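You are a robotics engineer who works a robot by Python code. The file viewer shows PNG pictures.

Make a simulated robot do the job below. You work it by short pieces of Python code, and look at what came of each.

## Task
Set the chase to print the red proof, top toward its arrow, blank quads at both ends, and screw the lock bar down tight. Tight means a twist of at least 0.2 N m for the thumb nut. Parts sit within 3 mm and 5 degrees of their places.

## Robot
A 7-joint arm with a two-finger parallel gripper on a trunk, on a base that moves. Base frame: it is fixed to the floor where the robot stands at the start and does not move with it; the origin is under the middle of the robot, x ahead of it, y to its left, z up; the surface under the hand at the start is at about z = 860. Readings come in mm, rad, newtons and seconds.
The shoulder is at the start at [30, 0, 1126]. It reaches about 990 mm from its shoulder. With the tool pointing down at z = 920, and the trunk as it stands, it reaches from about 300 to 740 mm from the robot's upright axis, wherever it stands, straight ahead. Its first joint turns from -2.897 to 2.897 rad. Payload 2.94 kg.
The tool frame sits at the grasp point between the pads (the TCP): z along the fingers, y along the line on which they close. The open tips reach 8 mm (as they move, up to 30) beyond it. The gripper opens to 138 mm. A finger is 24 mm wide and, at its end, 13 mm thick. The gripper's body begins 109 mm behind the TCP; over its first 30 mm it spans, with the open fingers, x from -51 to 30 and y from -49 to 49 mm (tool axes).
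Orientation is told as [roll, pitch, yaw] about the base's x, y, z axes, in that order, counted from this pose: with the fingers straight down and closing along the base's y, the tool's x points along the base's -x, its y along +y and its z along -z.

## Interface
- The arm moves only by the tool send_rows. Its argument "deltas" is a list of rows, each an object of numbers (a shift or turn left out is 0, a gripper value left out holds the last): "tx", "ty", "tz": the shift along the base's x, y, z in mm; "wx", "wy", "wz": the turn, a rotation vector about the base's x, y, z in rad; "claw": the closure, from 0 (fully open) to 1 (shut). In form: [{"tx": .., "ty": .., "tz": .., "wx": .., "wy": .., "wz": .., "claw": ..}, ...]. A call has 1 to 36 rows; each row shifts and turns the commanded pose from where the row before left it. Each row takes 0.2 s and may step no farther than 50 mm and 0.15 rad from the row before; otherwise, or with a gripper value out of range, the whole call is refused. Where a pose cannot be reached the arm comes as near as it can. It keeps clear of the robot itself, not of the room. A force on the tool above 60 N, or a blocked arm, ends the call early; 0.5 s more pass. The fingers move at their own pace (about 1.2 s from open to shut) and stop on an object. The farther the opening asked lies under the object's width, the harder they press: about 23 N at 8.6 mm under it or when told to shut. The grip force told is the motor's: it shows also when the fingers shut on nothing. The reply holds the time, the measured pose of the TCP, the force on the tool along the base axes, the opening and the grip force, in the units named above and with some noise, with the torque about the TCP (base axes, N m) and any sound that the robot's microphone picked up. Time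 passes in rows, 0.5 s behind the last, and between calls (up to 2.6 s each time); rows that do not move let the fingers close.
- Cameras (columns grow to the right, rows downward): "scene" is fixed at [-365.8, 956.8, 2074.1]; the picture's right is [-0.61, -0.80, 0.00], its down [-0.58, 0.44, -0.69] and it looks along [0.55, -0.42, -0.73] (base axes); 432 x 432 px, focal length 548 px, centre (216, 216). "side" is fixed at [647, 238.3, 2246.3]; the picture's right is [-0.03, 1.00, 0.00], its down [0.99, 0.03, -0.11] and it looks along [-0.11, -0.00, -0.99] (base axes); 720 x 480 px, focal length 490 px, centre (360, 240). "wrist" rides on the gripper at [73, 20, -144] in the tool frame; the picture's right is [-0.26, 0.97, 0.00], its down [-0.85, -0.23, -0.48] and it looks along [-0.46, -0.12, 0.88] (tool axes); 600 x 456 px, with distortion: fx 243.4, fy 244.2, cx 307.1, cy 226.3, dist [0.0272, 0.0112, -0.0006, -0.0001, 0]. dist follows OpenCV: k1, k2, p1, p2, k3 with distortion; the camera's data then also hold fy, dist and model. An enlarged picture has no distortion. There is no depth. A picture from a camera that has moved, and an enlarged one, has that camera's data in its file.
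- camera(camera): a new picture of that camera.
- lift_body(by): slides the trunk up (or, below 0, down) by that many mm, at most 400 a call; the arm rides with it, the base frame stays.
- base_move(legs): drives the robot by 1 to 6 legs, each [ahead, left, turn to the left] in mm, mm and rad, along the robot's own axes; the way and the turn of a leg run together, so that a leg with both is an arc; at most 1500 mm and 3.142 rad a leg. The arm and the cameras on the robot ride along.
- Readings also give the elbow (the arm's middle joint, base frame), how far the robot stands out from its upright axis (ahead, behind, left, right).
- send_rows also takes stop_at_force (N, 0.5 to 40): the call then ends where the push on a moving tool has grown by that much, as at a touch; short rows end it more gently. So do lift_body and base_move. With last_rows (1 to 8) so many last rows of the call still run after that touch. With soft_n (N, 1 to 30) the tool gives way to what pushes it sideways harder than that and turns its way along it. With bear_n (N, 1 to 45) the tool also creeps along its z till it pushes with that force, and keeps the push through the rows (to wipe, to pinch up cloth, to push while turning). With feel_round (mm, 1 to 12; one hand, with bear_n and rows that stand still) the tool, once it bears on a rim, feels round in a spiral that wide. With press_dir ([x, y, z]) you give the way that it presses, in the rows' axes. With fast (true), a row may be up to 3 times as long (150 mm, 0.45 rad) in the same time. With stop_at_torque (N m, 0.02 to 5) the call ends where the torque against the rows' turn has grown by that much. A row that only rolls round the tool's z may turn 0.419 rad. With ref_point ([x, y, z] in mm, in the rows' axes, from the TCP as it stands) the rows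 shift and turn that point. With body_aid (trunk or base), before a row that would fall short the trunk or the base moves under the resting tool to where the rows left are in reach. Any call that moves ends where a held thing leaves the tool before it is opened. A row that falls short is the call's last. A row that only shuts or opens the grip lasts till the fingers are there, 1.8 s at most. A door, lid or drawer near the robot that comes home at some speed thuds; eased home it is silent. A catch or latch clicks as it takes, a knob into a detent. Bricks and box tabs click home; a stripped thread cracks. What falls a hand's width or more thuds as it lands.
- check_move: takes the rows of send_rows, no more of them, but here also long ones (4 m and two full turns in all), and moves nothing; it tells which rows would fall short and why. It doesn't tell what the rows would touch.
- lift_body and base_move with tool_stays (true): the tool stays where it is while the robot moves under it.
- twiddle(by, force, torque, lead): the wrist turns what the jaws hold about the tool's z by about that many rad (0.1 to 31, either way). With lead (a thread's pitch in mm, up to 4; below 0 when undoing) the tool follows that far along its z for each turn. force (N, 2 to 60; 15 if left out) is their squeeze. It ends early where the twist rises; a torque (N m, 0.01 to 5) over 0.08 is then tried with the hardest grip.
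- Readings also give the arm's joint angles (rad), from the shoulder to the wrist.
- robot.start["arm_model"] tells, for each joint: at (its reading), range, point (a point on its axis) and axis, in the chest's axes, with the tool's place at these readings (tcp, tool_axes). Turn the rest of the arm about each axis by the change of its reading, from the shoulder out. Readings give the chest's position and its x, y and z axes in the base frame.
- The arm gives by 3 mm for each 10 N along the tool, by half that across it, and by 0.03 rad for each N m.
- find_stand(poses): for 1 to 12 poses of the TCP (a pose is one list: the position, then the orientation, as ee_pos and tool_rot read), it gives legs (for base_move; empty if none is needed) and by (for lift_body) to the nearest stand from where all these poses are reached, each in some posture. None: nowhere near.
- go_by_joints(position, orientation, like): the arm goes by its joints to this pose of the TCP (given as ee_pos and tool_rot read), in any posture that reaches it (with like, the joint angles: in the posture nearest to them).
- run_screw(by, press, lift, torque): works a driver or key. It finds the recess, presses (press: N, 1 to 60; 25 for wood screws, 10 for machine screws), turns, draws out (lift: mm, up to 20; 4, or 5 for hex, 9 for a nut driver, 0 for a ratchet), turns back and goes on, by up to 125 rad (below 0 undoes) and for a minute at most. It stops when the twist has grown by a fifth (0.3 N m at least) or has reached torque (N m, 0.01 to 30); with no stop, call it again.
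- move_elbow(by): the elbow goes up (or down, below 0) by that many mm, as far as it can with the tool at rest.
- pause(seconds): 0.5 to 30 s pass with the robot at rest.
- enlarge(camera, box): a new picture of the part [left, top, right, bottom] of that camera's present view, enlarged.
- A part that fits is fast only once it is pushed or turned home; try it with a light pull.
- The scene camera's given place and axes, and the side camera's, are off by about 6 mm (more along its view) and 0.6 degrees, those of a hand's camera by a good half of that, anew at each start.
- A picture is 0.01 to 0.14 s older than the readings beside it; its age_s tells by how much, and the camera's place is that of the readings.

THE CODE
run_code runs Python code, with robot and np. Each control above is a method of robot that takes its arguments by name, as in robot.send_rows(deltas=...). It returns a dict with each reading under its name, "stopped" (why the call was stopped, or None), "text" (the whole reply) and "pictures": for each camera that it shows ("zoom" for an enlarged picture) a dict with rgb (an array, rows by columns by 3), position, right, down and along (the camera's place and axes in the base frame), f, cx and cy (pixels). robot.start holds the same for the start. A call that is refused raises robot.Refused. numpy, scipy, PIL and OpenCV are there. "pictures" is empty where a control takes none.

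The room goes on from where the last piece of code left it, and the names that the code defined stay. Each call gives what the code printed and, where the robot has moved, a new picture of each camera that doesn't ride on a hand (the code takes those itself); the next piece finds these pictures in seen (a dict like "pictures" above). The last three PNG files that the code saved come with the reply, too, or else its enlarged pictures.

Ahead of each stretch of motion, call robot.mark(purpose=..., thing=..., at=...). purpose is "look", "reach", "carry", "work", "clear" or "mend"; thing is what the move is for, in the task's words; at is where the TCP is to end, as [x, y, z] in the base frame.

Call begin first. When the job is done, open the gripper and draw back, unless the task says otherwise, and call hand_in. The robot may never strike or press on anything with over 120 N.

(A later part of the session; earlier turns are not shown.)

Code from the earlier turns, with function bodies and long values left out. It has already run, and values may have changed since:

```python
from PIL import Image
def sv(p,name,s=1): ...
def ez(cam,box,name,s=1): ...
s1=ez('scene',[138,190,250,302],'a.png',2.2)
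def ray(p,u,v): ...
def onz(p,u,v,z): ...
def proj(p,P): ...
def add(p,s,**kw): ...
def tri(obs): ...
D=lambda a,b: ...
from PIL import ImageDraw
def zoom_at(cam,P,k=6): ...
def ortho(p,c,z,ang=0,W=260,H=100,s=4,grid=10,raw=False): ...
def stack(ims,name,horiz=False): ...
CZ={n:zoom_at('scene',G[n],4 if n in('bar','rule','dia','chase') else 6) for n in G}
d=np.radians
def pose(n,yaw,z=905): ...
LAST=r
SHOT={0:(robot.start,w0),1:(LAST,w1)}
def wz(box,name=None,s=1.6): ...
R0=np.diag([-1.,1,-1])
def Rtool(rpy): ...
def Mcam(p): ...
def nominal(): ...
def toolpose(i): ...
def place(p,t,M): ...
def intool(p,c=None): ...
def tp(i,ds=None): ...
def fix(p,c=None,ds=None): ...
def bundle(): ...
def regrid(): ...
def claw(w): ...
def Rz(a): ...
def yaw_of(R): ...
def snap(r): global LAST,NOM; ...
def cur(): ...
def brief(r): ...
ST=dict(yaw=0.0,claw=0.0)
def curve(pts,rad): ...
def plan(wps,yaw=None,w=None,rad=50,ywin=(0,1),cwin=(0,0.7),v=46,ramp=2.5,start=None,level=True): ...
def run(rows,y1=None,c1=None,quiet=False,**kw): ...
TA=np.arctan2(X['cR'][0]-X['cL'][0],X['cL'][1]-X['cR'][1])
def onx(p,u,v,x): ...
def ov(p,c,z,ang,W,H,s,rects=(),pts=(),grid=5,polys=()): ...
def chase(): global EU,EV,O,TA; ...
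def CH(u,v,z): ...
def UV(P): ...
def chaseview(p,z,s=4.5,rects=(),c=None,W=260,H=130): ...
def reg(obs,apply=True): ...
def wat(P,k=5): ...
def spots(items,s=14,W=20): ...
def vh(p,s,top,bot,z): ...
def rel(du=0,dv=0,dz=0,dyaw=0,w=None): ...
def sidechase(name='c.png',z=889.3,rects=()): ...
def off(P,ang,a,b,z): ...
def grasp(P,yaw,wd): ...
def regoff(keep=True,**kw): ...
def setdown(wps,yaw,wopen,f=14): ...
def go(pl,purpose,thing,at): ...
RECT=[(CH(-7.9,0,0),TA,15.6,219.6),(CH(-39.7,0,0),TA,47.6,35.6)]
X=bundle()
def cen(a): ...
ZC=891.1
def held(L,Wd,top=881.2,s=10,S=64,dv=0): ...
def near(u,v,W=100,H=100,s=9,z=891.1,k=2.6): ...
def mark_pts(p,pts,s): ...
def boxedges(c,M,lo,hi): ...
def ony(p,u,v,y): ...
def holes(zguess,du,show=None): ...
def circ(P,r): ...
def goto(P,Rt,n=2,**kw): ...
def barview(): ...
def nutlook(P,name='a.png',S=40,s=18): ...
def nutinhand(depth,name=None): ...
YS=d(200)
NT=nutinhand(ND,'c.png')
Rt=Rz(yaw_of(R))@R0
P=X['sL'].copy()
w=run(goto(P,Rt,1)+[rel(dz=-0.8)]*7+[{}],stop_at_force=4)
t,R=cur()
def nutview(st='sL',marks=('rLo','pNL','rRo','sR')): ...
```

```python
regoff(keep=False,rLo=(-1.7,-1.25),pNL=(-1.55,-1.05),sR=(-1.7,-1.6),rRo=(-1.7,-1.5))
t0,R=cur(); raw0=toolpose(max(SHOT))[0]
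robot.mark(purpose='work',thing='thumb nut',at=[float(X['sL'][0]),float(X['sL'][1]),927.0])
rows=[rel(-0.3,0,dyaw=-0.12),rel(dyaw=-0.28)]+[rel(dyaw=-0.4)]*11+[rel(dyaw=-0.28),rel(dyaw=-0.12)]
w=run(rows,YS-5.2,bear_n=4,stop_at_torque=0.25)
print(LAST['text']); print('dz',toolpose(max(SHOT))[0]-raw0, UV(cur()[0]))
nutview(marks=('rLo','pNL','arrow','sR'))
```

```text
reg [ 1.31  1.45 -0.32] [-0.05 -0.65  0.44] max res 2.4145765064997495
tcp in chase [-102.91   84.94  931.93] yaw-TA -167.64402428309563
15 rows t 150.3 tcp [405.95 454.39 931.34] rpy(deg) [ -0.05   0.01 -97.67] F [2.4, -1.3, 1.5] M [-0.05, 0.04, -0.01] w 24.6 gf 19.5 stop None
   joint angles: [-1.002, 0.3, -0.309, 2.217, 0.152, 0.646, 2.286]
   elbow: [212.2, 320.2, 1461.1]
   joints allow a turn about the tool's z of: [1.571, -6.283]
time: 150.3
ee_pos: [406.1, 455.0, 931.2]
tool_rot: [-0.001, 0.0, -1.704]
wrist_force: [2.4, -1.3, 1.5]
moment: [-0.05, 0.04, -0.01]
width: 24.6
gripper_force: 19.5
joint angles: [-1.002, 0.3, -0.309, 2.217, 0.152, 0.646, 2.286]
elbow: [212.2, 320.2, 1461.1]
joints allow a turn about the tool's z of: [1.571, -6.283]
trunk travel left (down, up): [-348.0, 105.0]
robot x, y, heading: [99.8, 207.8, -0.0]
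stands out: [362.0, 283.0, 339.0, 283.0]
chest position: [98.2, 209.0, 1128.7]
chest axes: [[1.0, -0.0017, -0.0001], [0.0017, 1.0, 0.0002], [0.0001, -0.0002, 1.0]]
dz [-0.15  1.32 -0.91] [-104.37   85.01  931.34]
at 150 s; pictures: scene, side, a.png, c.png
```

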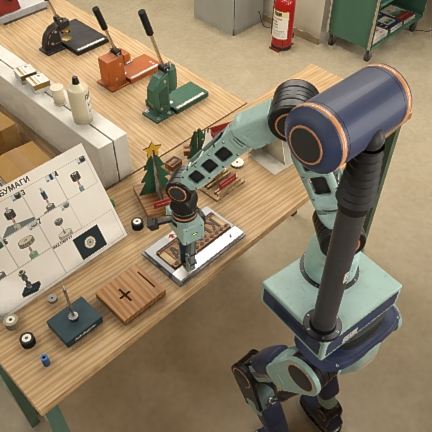

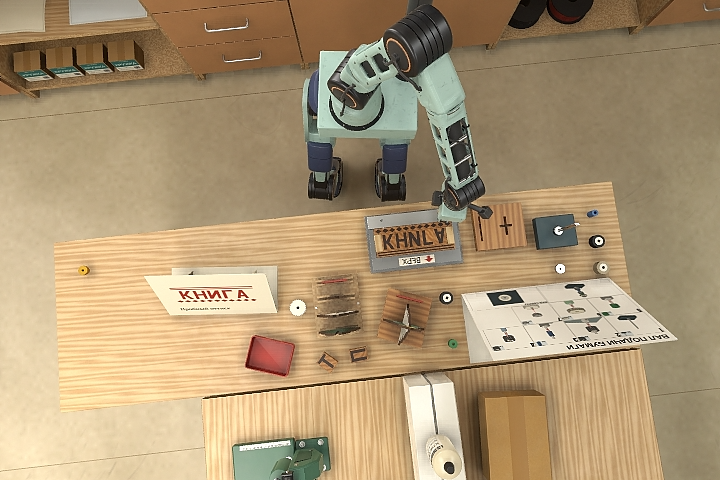

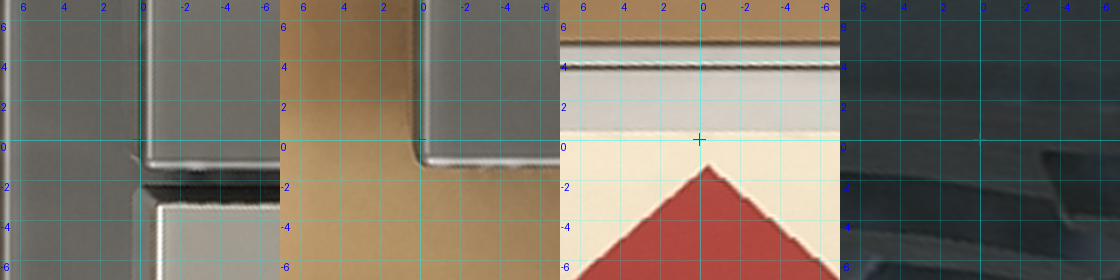

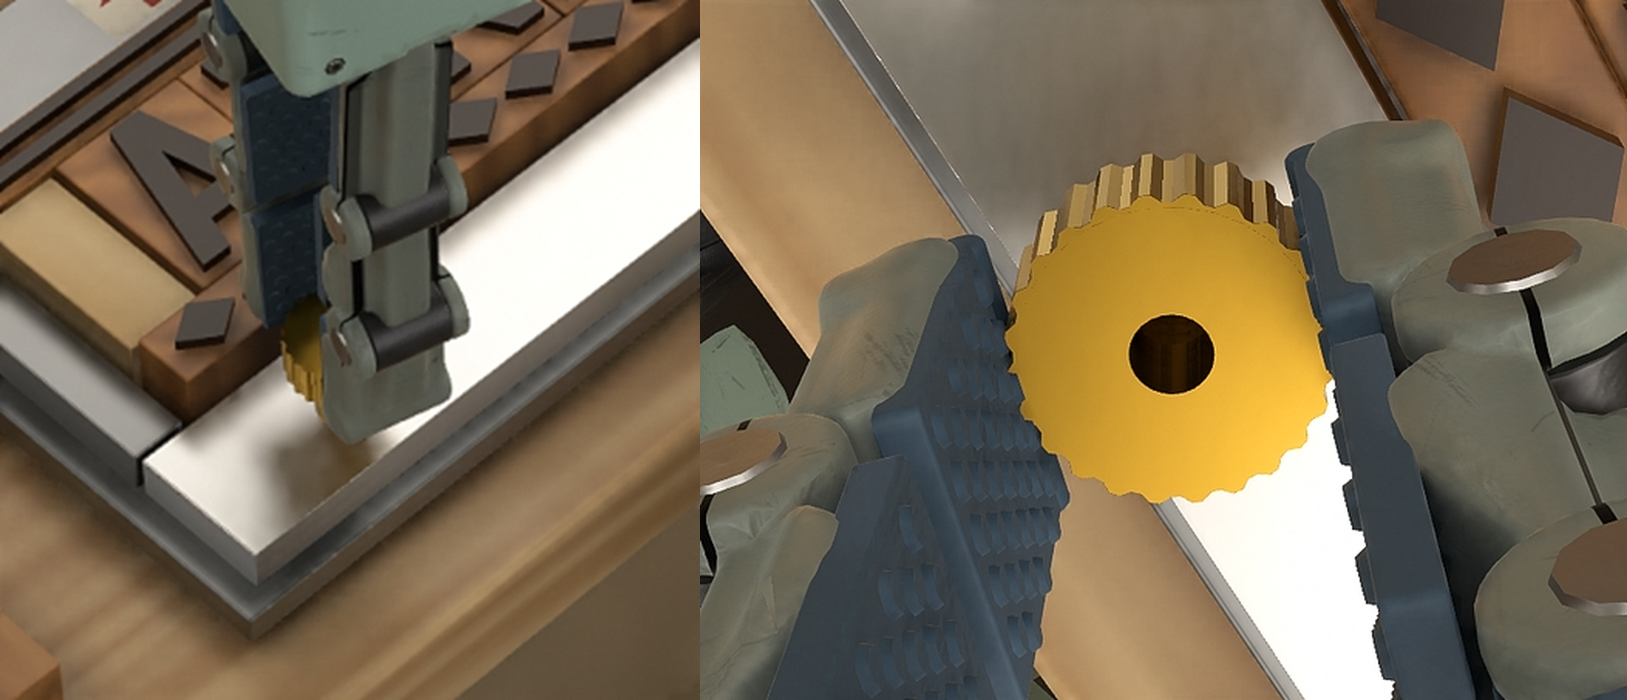

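```python
r=robot.twiddle(by=31,force=15,torque=0.3,lead=1.0); r.pop('pictures',None); w=snap(r); print(r['text']); print(UV(cur()[0]))
nutview(marks=('rLo','pNL','arrow','sR'))
```

```text
time: 202.4
ee_pos: [405.7, 453.4, 926.8]
tool_rot: [0.003, 0.009, -0.092]
wrist_force: [0.2, 0.1, 1.1]
mean force: [-0.06, 0.07, -0.19]
moment: [0.01, -0.01, -0.01]
width: 38.0
gripper_force: 0.0
joint angles: [-1.059, 0.318, -0.379, 2.217, 0.204, 0.641, 0.625]
elbow: [210.1, 330.0, 1461.9]
trunk travel left (down, up): [-349.0, 105.0]
robot x, y, heading: [99.8, 207.8, -0.0]
stands out: [363.0, 283.0, 296.0, 283.0]
chest position: [98.2, 209.2, 1129.3]
chest axes: [[1.0, -0.0017, 0.0], [0.0017, 1.0, 0.0], [0.0, 0.0, 1.0]]
fingers rolled: 20.385
strokes: 9
stopped: the twist at the wrist rose to the torque asked for
[-104.67   83.78  926.82]
at 202 s; pictures: scene, side, a.png, c.png
```

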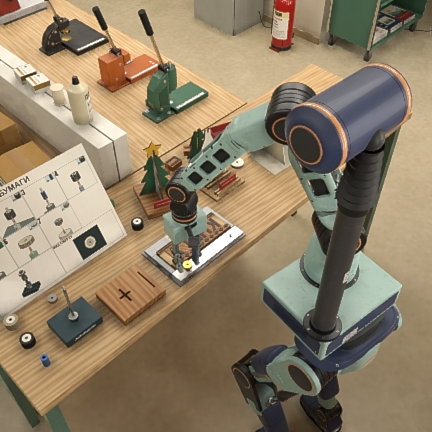

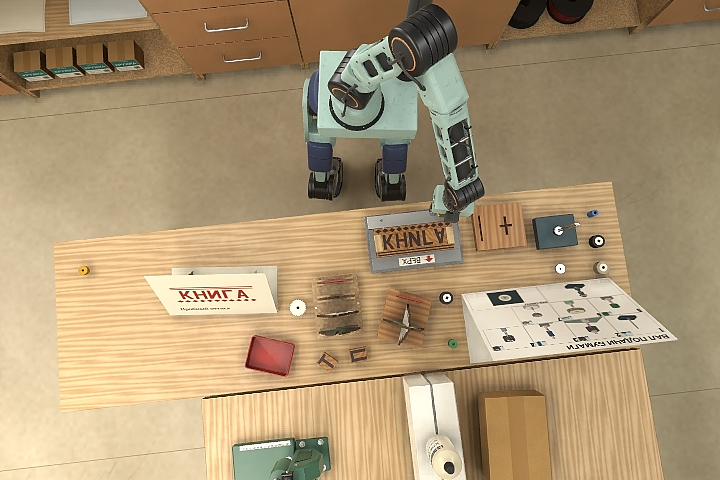

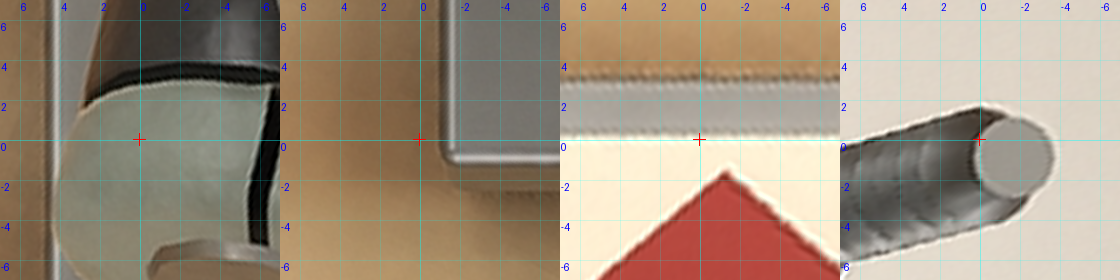

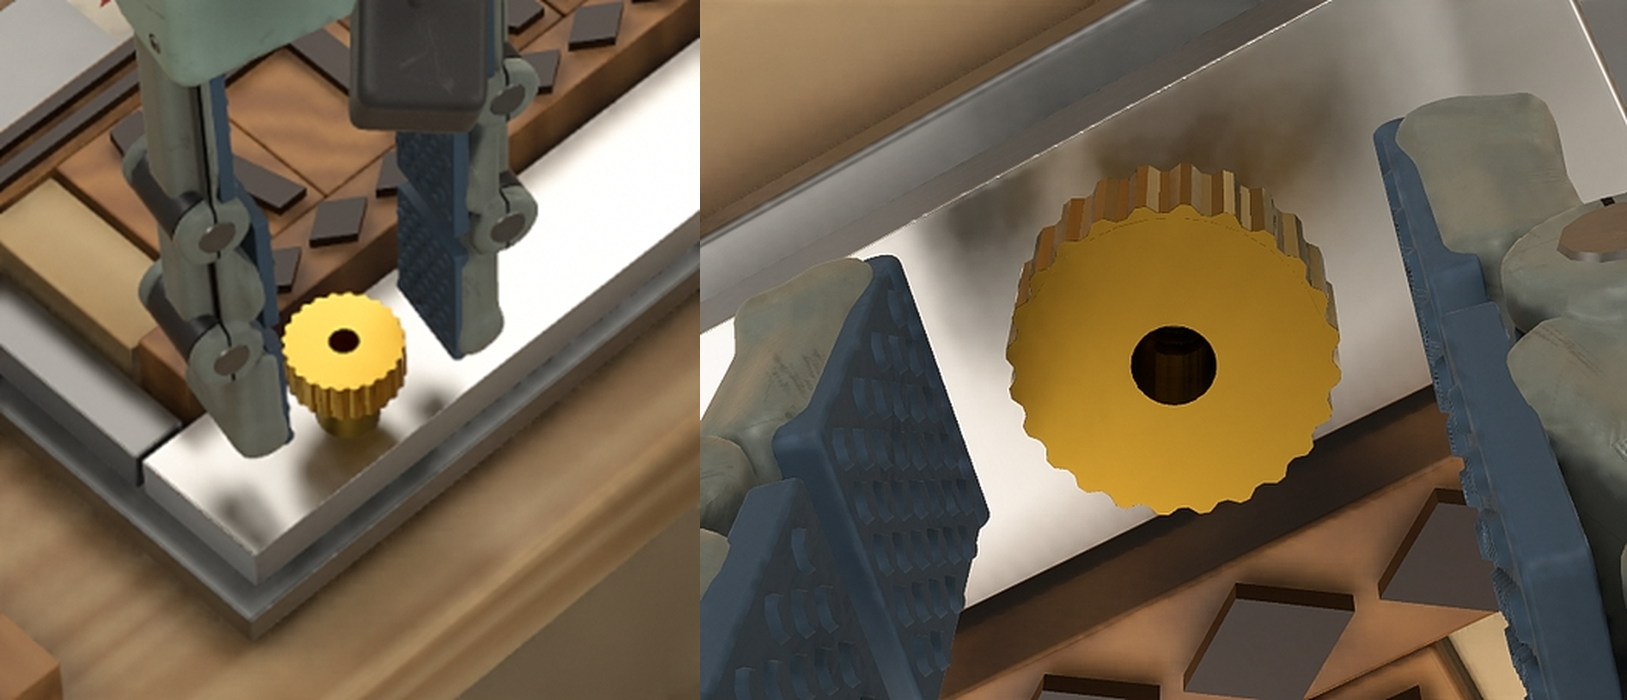

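```python
ST['yaw']=yaw_of(cur()[1]); ST['claw']=claw(38)
def axis_z(p,u,v,A):
    o,dd=ray(fix(p),u,v); k=((A-o)[:2]@dd[:2])/(dd[:2]@dd[:2]); Q=o+k*dd; return Q[2],np.linalg.norm((Q-A)[:2])
def darkspot(p,P,r=12):
    u,v=proj(fix(p),P); u,v=int(u),int(v); g=p['rgb'][v-r:v+r,u-r:u+r,0].astype(float); wgt=np.clip(0.6*np.percentile(g,80)-g,0,None)>0
    yy,xx=np.nonzero(wgt); return u-r+xx.mean()+.5,v-r+yy.mean()+.5
def nutcheck(st,name='a.png'):
    A=X[st]; p=zoom_at('scene',A+[0,0,3],8); top=np.array([A[0],A[1],903.6])
    print(st,'nut top',axis_z(p,*darkspot(p,top,14),A))
    im=Image.fromarray(p['rgb']).resize((1728,1728),Image.LANCZOS); dr=ImageDraw.Draw(im)
    for z,rr in((880.2,6.5),(903.6,13)):
        dr.line([tuple(proj(fix(p),[q[0],q[1],z])*4) for q in circ(A,rr)],fill=(0,255,0))
    im.crop((564,564,1164,1164)).save(name)
nutcheck('sL')
print('nut1 on table',axis_z(CZ['nut1'],*darkspot(CZ['nut1'],X['n1'],10),X['n1']),'stud top',axis_z(s1,422/2.2,657/2.2,X['sL']))
```

```text
sL nut top (np.float64(904.8788827764342), np.float64(0.0464600814003518))
nut1 on table (np.float64(883.4367599477432), np.float64(0.07047191840386532)) stud top (np.float64(891.2155571182559), np.float64(0.06440499309883078))
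at 202 s; pictures: a.png
```

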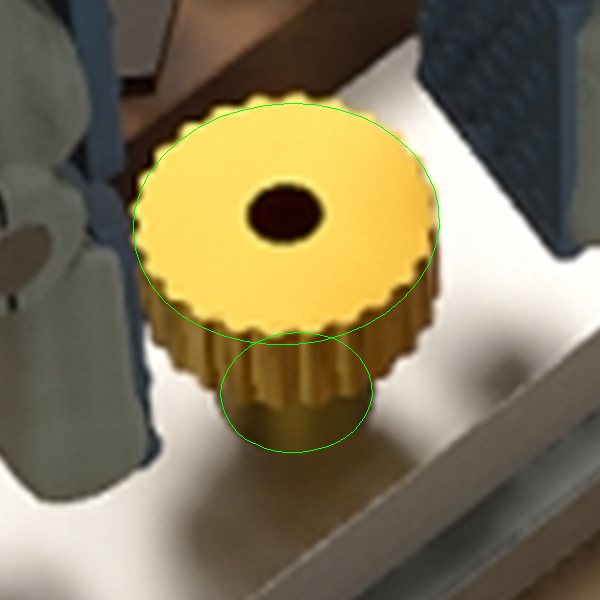

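```python
def overlay(p,A,circles,zc,sc,half=75):
    s=sc; im=Image.fromarray(p['rgb']); im=im.resize((int(im.width*s),int(im.height*s)),Image.LANCZOS); dr=ImageDraw.Draw(im)
    for z,rr,col in circles: dr.line([tuple(proj(fix(p),[q[0],q[1],z])*s) for q in circ(A,rr)],fill=col)
    u,v=proj(fix(p),[A[0],A[1],zc])*s; return im.crop((int(u-260),int(v-300),int(u+260),int(v+300)))
gcol,rcol=(0,255,0),(255,0,0)
pL=zoom_at('scene',X['sL'],8); pR=zoom_at('scene',X['sR'],8)
stack([overlay(CZ['nut1'],X['n1'],[(883.44,13,gcol),(883.44-24,7,rcol)],871,5.6),overlay(pL,X['sL'],[(904.88,13,gcol),(880.88,7,rcol)],892,4),overlay(pR,X['sR'],[(891.0,2,gcol),(880.7,3.75,rcol)],886,8)],'a.png',True)
# bar corner by scene + side + wrist
cor=CH(-117,124.5,880.3); stack([ov(p,cor,880.3,TA,14,14,30,[],[cor],1) for p in(pL,wat(cor,6))]+[ov(p,X['rLo'],879.9,TA,14,14,30,[],[X['rLo']],1) for p in(pL,)],'b.png',True)
```

```text
at 202 s; pictures: a.png, b.png
```

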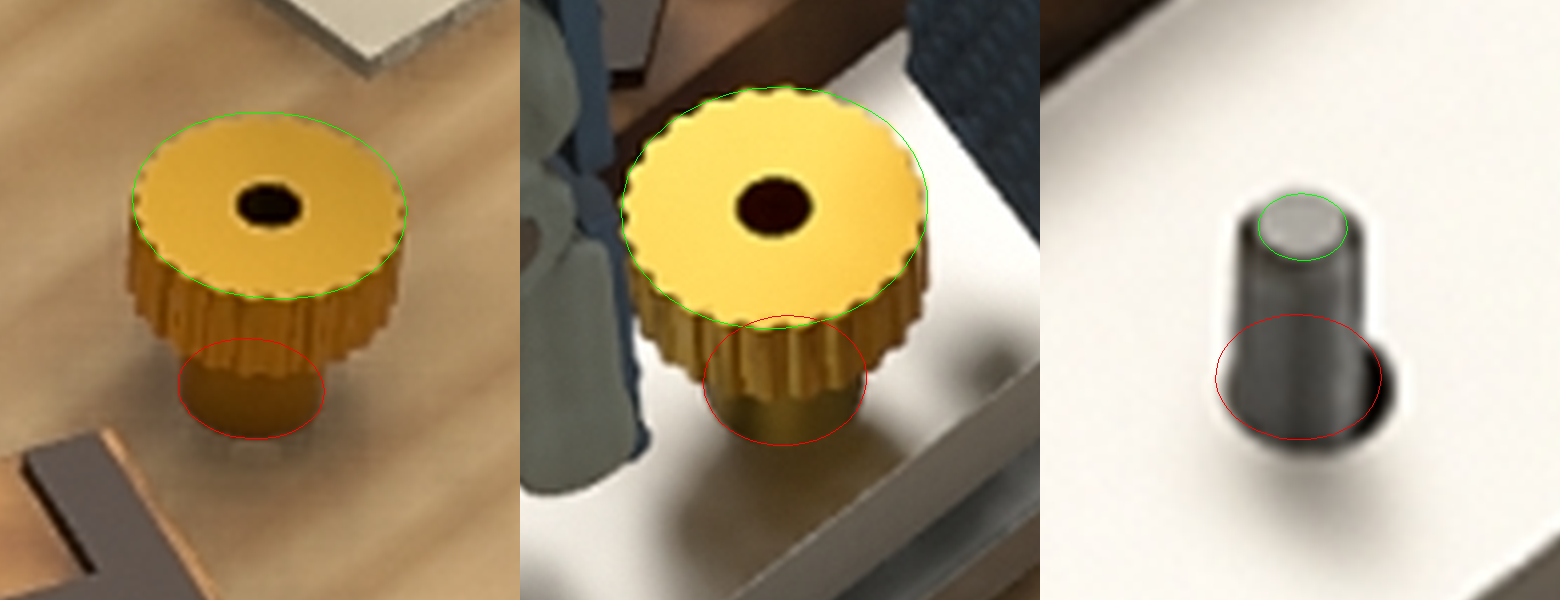

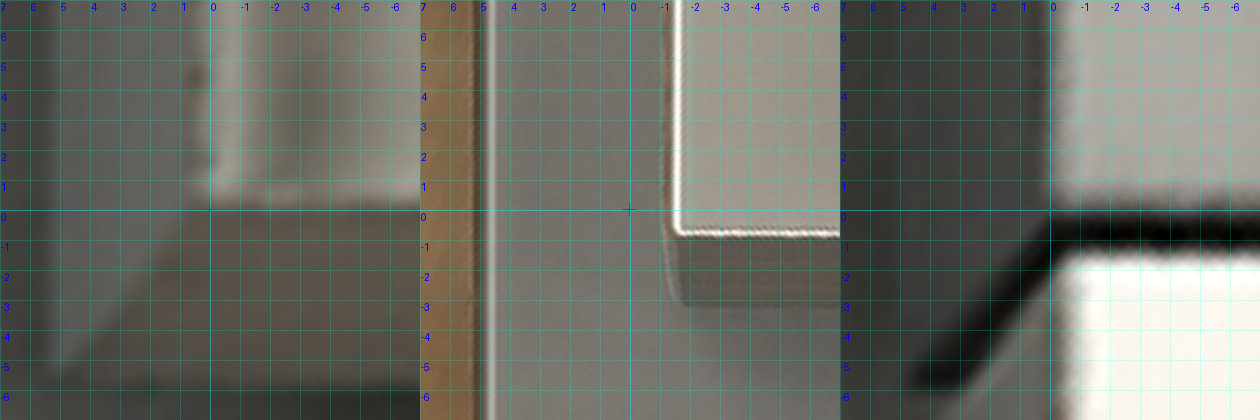

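```python
t,R=cur(); h=X['n2'].copy(); h[2]=934; YN=d(92)
w=go(plan([t+[0,0,48],t+[8,-50,50]],None,None,rad=22,v=40,ramp=2),'clear','thumb nut',t+[8,-50,50])
robot.mark(purpose='reach',thing='thumb nut',at=[float(h[0]),float(h[1]),907.0])
r=robot.base_move(legs=[[40,-248,0]]); r.pop('pictures',None); w=snap(r); brief(r); print(r['robot x, y, heading'])
assert not r['stopped']
w=go(plan([[490,-300,978],h+[0,0,42],h],YN,None,rad=[120,30],ywin=(0,0.88),v=46),'reach','thumb nut',[h[0],h[1],907])
nutlook(X['n2']); sidechase(z=ZC,rects=RECT)
```

```text
5 rows t 203.9 tcp [414.97 404.56 976.91] rpy(deg) [ 0.05 -0.28 -5.22] F [0.2, -0.7, -0.8] M [0.0, -0.02, 0.02] w 38.0 gf 0.0 stop None
   joint angles: [-1.021, 0.148, -0.445, 2.257, 0.091, 0.75, 0.606]
   elbow: [185.2, 272.2, 1479.8]
   joints allow a turn about the tool's z of: [3.316, -3.665]
t 206.7 tcp [454.17 155.34 976.26] rpy(deg) [-0.06 -0.26 -5.29] F [-0.3, 0.5, -0.2] M [0.0, 0.0, -0.04] w 38.0 gf 0.1 stop None
   joint angles: [-1.021, 0.148, -0.445, 2.257, 0.091, 0.75, 0.607]
   elbow: [223.3, 24.4, 1480.5]
[138.6, -41.6, -0.003]
21 rows t 211.4 tcp [ 589.41 -545.06  935.09] rpy(deg) [ 0.1   0.08 91.86] F [0.5, -0.3, -0.2] M [0.02, 0.0, 0.01] w 38.0 gf 0.1 stop None
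   joint angles: [0.658, 1.025, -0.48, 0.962, 0.429, 1.241, -2.676]
   elbow: [413.5, -251.1, 1286.1]
   joints allow a turn about the tool's z of: [5.934, -0.349]
at 211 s; pictures: scene, side, a.png, c.png
```

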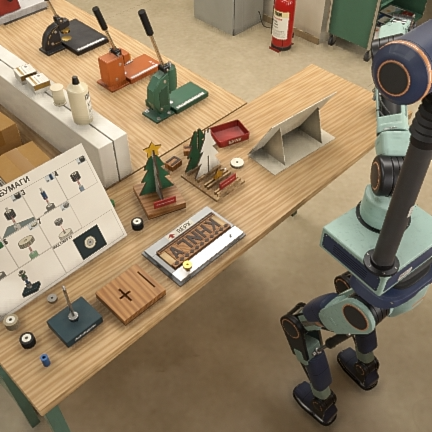

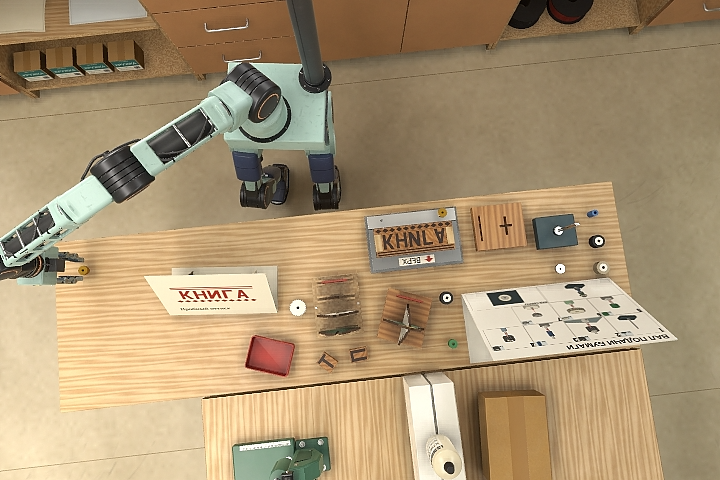

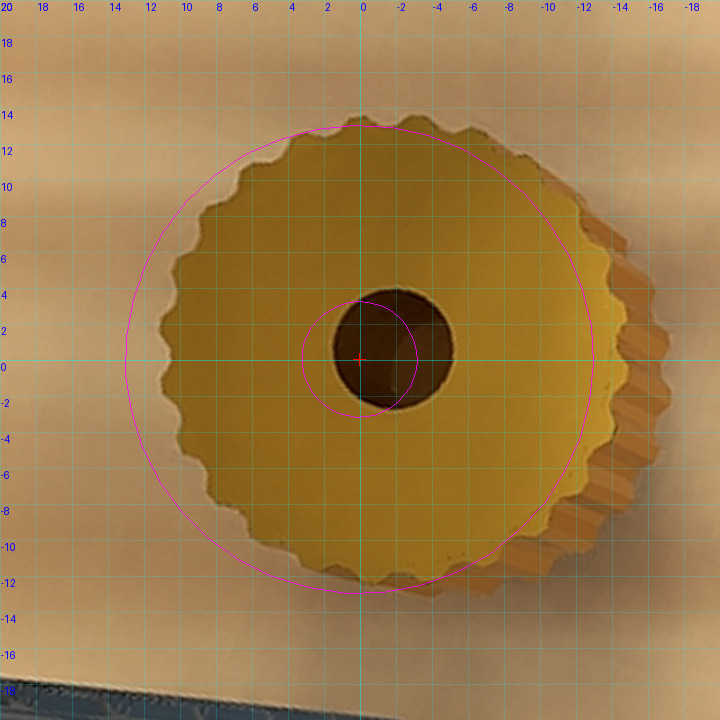

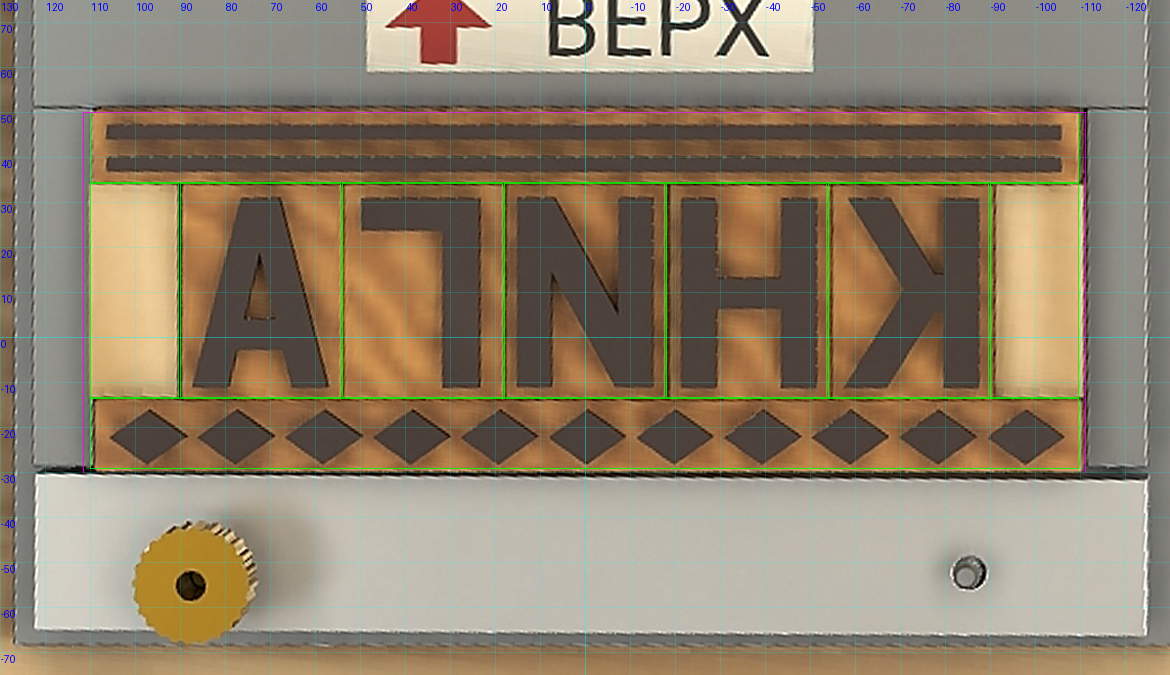

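```python
g=off(X['n2'],TA,0.6,-1.8,907.3)
w=grasp(g,YN,25.5); ZP=(cur()[0][2]+907.3)/2
assert 22<LAST['width']<27 and np.linalg.norm(LAST['wrist_force'])<4
ND=ZP-883.6; NT=nutinhand(ND)
t,R=cur(); h=X['sR'].copy(); h[2]=ZP+36.5; YS=d(205)
w=go(plan([t+[0,0,70],[485,-300,978],h+[0,0,32],h],YS,rad=[30,120,24],ywin=(0.12,0.92),v=46),'carry','thumb nut',[h[0],h[1],ZP+25])
t,R=cur(); print(UV(t),UV(t+R@(NT+[0,0,24])),UV(X['sR']))
nutview('sR',('rRo','pNR','rLo','pNL','lab1',CH(0,-124.4,879.9)))
```

```text
5 rows t 213.1 tcp [ 591.41 -546.19  906.66] rpy(deg) [ 0.11  0.19 91.85] F [0.3, -0.4, -0.6] M [-0.05, 0.01, 0.02] w 25.2 gf 21.5 stop None
   mean force: [0.0, -0.12, -0.19]
   joint angles: [0.661, 1.059, -0.466, 0.97, 0.433, 1.192, -2.676]
   elbow: [419.0, -256.8, 1277.8]
   joints allow a turn about the tool's z of: [5.934, -0.349]
nut hole 6.610551834106445 6.63669490814209 in tool [ 0.34 -0.07 23.38]
25 rows t 218.5 tcp [431.72 286.07 942.93] rpy(deg) [  -0.01   -0.35 -154.87] F [0.4, 0.8, -0.3] M [-0.04, -0.02, 0.02] w 25.2 gf 22.1 stop None
   joint angles: [-0.702, 0.379, 0.223, 2.039, -0.117, 0.742, -2.587]
   elbow: [285.8, 73.9, 1450.4]
   joints allow a turn about the tool's z of: [6.283, -1.222]
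[-101.91  -85.26  942.93] [-101.89  -85.17  895.55] [-103.29  -84.67  890.86]
at 219 s; pictures: scene, side, a.png, c.png
```

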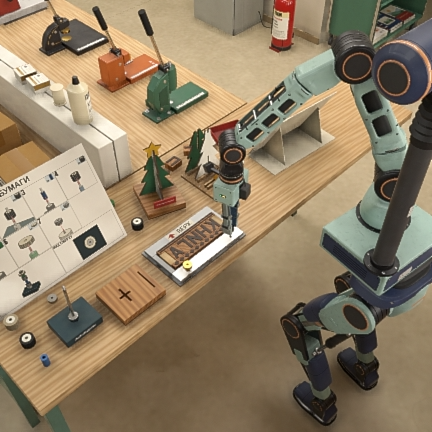

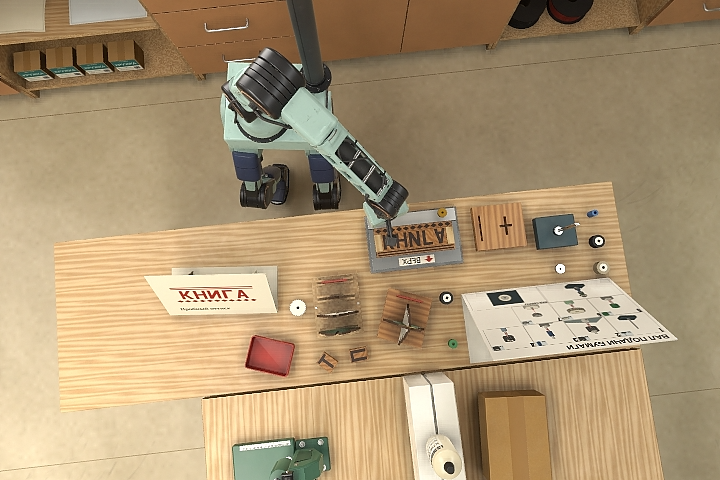

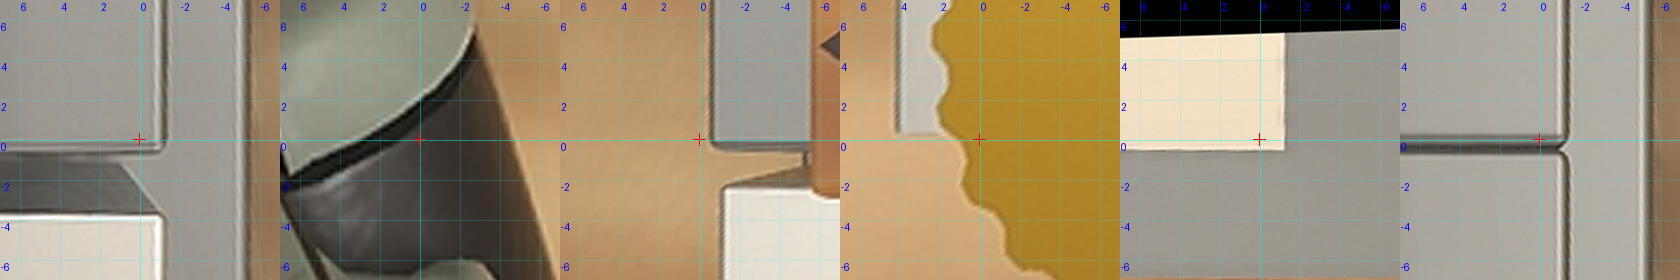

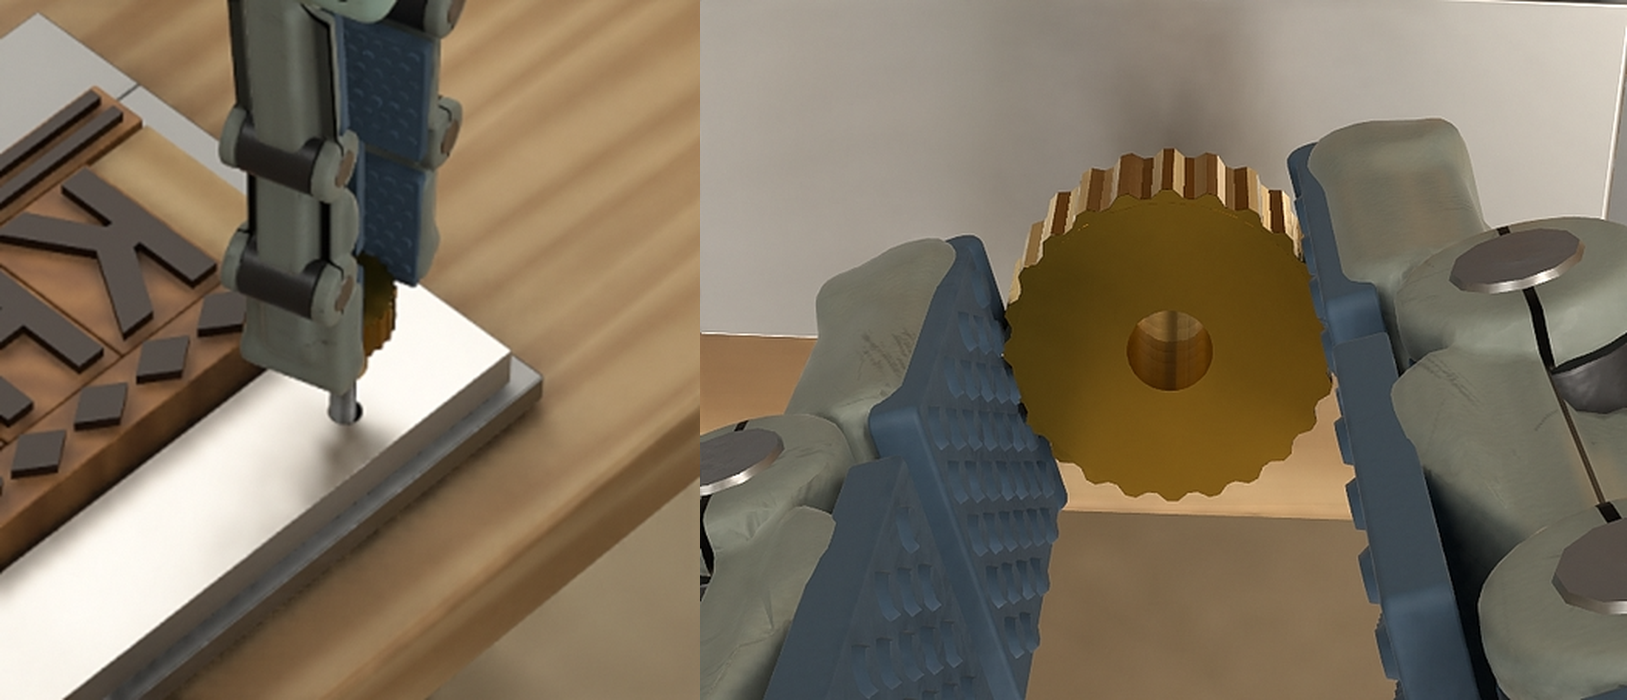

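```python
regoff(keep=False,rRo=(-0.7,-1.3),rLo=(-0.5,-0.5),lab1=(-0.5,-1.2))
t,R=cur(); Rt=Rz(yaw_of(R))@R0; P=X['sR']-Rt@(NT+[0,0,24])+[0,0,2.0]-0.3*EU; print('tip-level TCP z',P[2]-2)
w=run(goto(P,Rt)+[rel(dz=-1.0)]+[rel(dz=-1.5)]*4+[rel(dz=-0.8)]*4+[{}],stop_at_force=4)
t,R=cur(); print(UV(t),UV(t+R@(NT+[0,0,24])))
nutview('sR',('rRo','pNR','rLo','pNL','lab1',CH(0,-124.4,879.9)))
```

```text
reg [ 0.39  1.27 -0.45] [-0.78 -0.67  1.08] max res 2.1101513464636943
tcp in chase [-101.35  -84.06  942.48] yaw-TA -162.68416783179316
tip-level TCP z 938.2443111679096
delta [-2.41 -1.12 -2.24] [ 0.18 -0.29  0.  ]
12 rows t 220.3 tcp [428.52 284.79 939.54] rpy(deg) [  -0.17    0.11 -154.86] F [0.4, -0.4, 0.6] M [-0.03, 0.0, 0.02] w 25.2 gf 21.1 stop stopped in row 7: the force on the tool changed by as much as was asked; the commanded pose now lies on the row's line, as far along as the tool got
   joint angles: [-0.703, 0.375, 0.225, 2.059, -0.12, 0.716, -2.578]
   elbow: [287.0, 71.0, 1452.9]
   joints allow a turn about the tool's z of: [6.283, -1.222]
   stopped in row 7: the force on the tool changed by as much as was asked; the commanded pose now lies on the row's line, as far along as the tool got
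[-105.26  -86.08  939.54] [-104.91  -85.75  892.16]
at 220 s; pictures: scene, side, a.png, c.png
```

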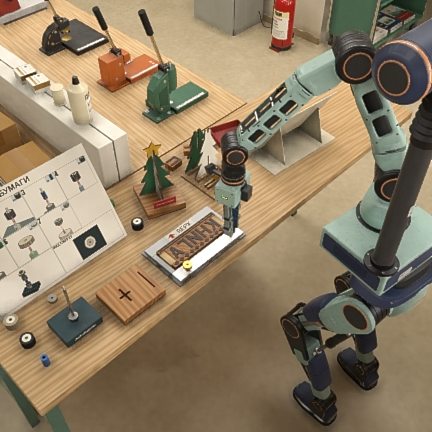

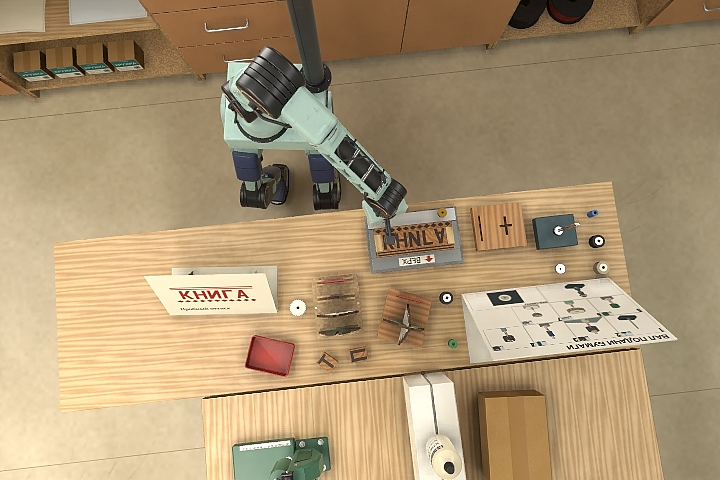

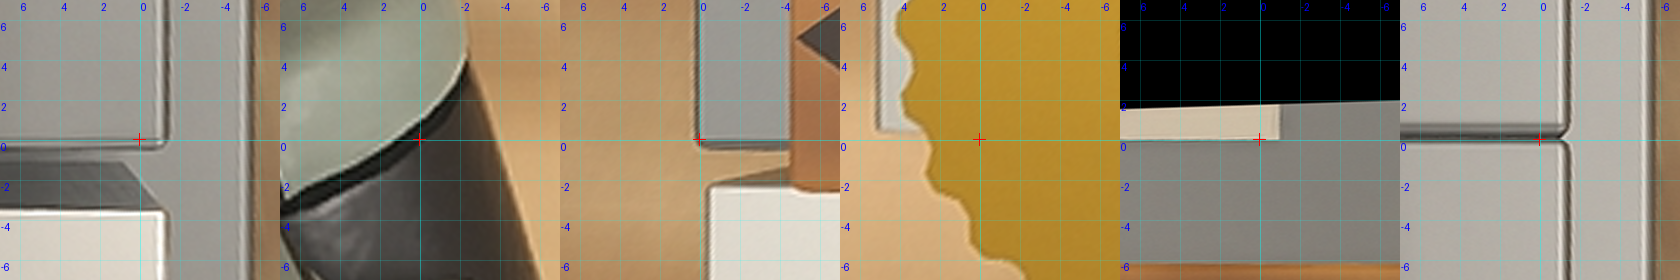

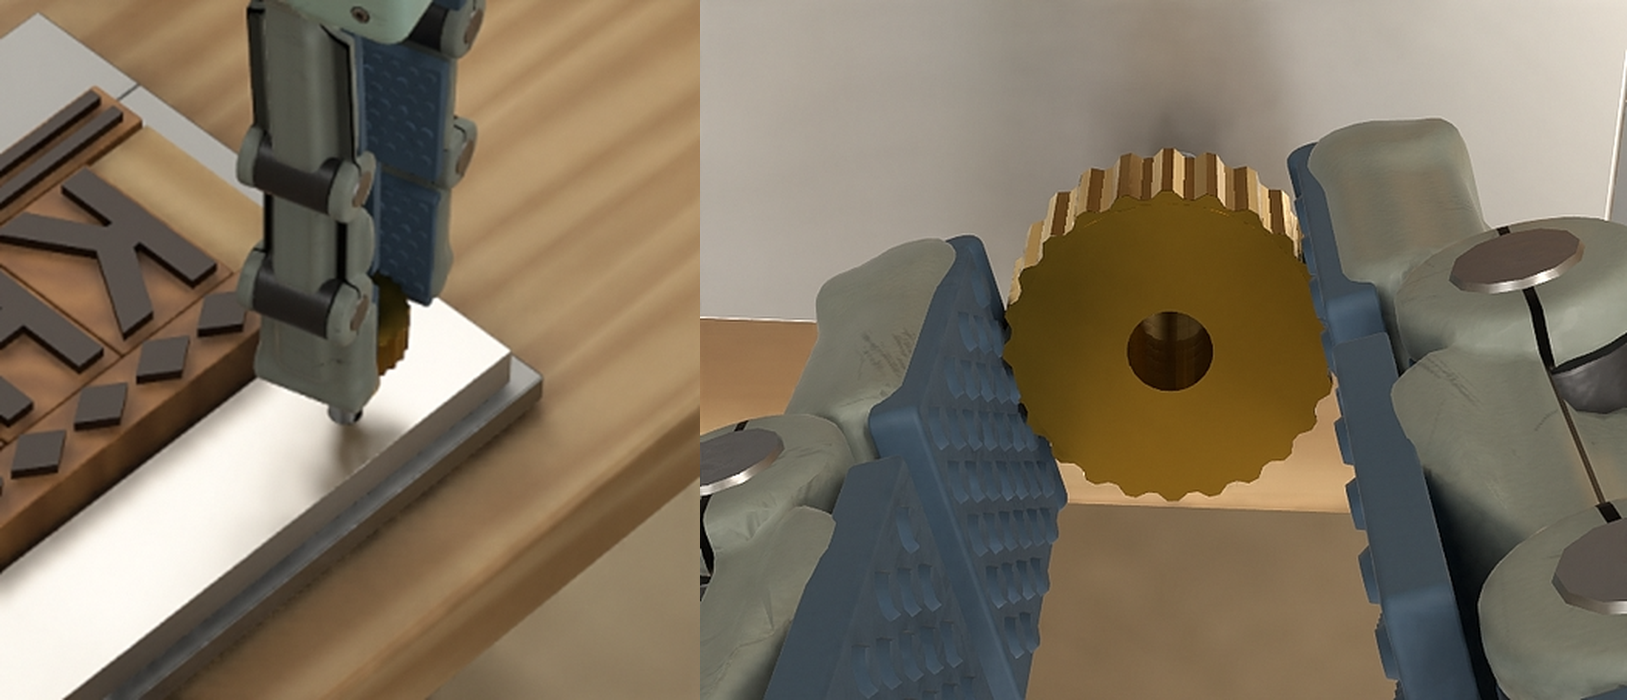

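```python
regoff(keep=False,rRo=(-0.5,-1.35),rLo=(-0.5,0.2),lab1=(0.0,-1.0))
t,R=cur(); print(UV(t+R@(NT+[0,0,24])))
w=run([rel(0.7,-0.1,0.4),rel(0.7,-0.1,0)]+[rel(dz=-1.0)]+[rel(dz=-1.3)]*4+[rel(dz=-0.8)]*4+[{}],stop_at_force=4)
t,R=cur(); print(UV(t),UV(t+R@(NT+[0,0,24])))
nutview('sR',('rRo','pNR','rLo','pNL','lab1',CH(0,-124.4,879.9)))
```

```text
reg [ 0.1   1.22 -1.03] [-0.89 -0.14  0.28] max res 2.0256958590942875
tcp in chase [-104.99  -84.89  938.5 ] yaw-TA -162.71505029521782
[-104.64  -84.6   891.12]
12 rows t 222.8 tcp [429.2  284.47 931.84] rpy(deg) [  -0.13    0.06 -154.81] F [-0.6, 0.6, 0.5] M [0.0, -0.02, -0.01] w 25.2 gf 21.2 stop stopped in row 10: the force on the tool changed by as much as was asked; the commanded pose now lies on the row's line, as far along as the tool got
   joint angles: [-0.703, 0.391, 0.223, 2.059, -0.127, 0.7, -2.574]
   elbow: [290.8, 74.3, 1448.6]
   joints allow a turn about the tool's z of: [6.283, -1.222]
   stopped in row 10: the force on the tool changed by as much as was asked; the commanded pose now lies on the row's line, as far along as the tool got
[-104.62  -86.49  931.84] [-104.3   -86.21  884.46]
at 223 s; pictures: scene, side, a.png, c.png
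```

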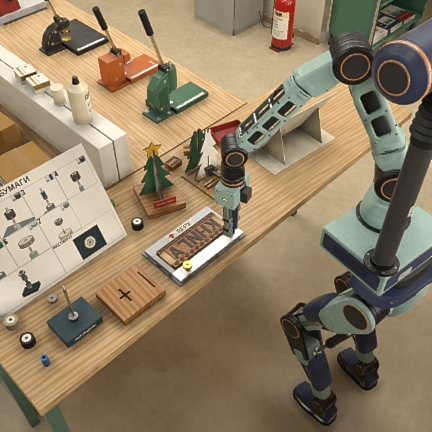

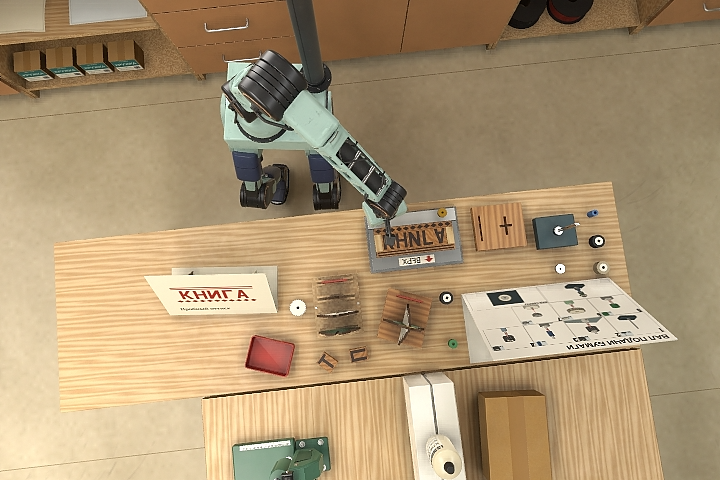

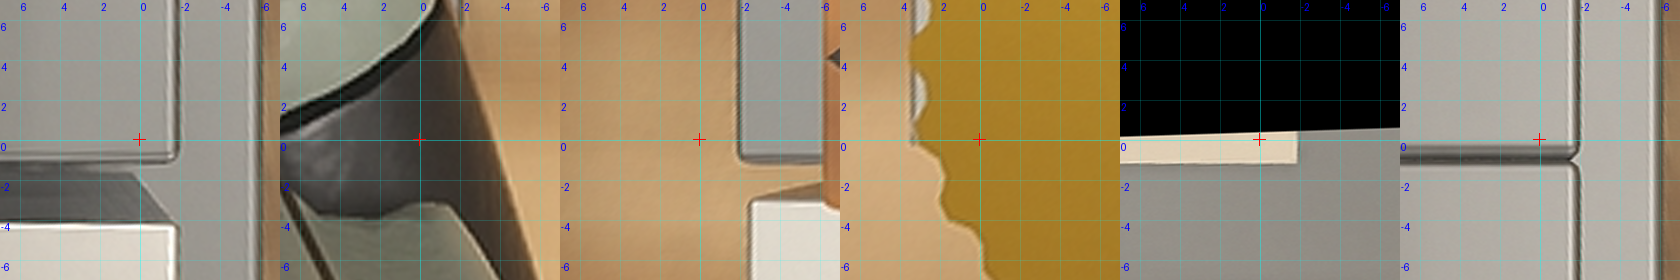

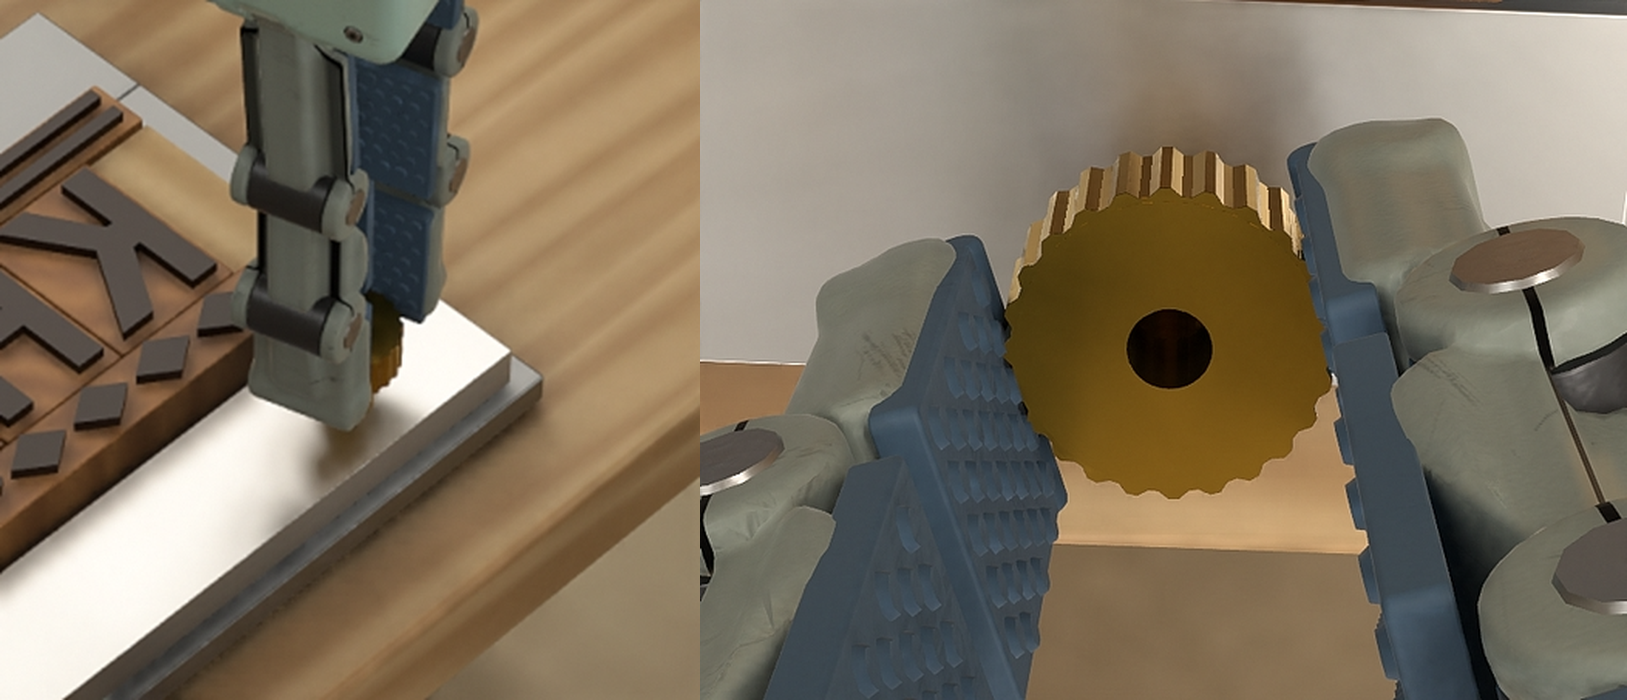

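```python
raw0=toolpose(max(SHOT))[0]
robot.mark(purpose='work',thing='thumb nut',at=[float(X['sR'][0]),float(X['sR'][1]),927.0])
rows=[rel(0.1,0,dyaw=-0.12),rel(dyaw=-0.28)]+[rel(dyaw=-0.4)]*11+[rel(dyaw=-0.28),rel(dyaw=-0.12)]
w=run(rows,YS-5.2,bear_n=3.5,stop_at_torque=0.25); print('dz',toolpose(max(SHOT))[0]-raw0)
if not LAST['stopped'] and np.linalg.norm(LAST['wrist_force'])<9:
    r=robot.twiddle(by=31,force=15,torque=0.3,lead=1.0); r.pop('pictures',None); w=snap(r); print(r['text']); print(UV(cur()[0]))
    ST['yaw']=yaw_of(cur()[1]); ST['claw']=claw(r['width'])
nutview('sR',('rRo','pNR','rLo','lab1'))
```

```text
15 rows t 226.5 tcp [430.08 285.18 930.12] rpy(deg) [  0.13   0.29 -92.87] F [2.8, 0.4, 3.7] M [0.06, -0.1, 0.03] w 25.2 gf 20.8 stop None
   joint angles: [-1.573, 0.517, -0.815, 2.061, 0.541, 0.778, 2.044]
   elbow: [194.0, 160.6, 1431.7]
   joints allow a turn about the tool's z of: [1.222, -6.283]
dz [ 0.88  0.71 -1.72]
time: 280.6
ee_pos: [430.2, 285.7, 927.0]
tool_rot: [-0.004, 0.009, 0.781]
wrist_force: [0.5, 0.0, 0.1]
mean force: [0.0, -0.13, -0.25]
moment: [0.01, 0.02, -0.03]
width: 38.4
gripper_force: 0.1
joint angles: [-0.77, 0.405, 0.15, 2.049, -0.094, 0.703, 0.197]
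elbow: [287.7, 86.8, 1445.0]
trunk travel left (down, up): [-349.0, 105.0]
robot x, y, heading: [138.7, -41.8, -0.003]
stands out: [347.0, 283.0, 384.0, 283.0]
chest position: [137.7, -39.9, 1127.8]
chest axes: [[1.0, -0.0017, 0.0], [0.0017, 1.0, 0.0], [0.0, 0.0, 1.0]]
fingers rolled: 20.42
strokes: 10
stopped: it turns too hard, or the strokes slip, at about 0.27 N m
[-103.74  -85.61  927.25]
at 281 s; pictures: scene, side, a.png, c.png
```

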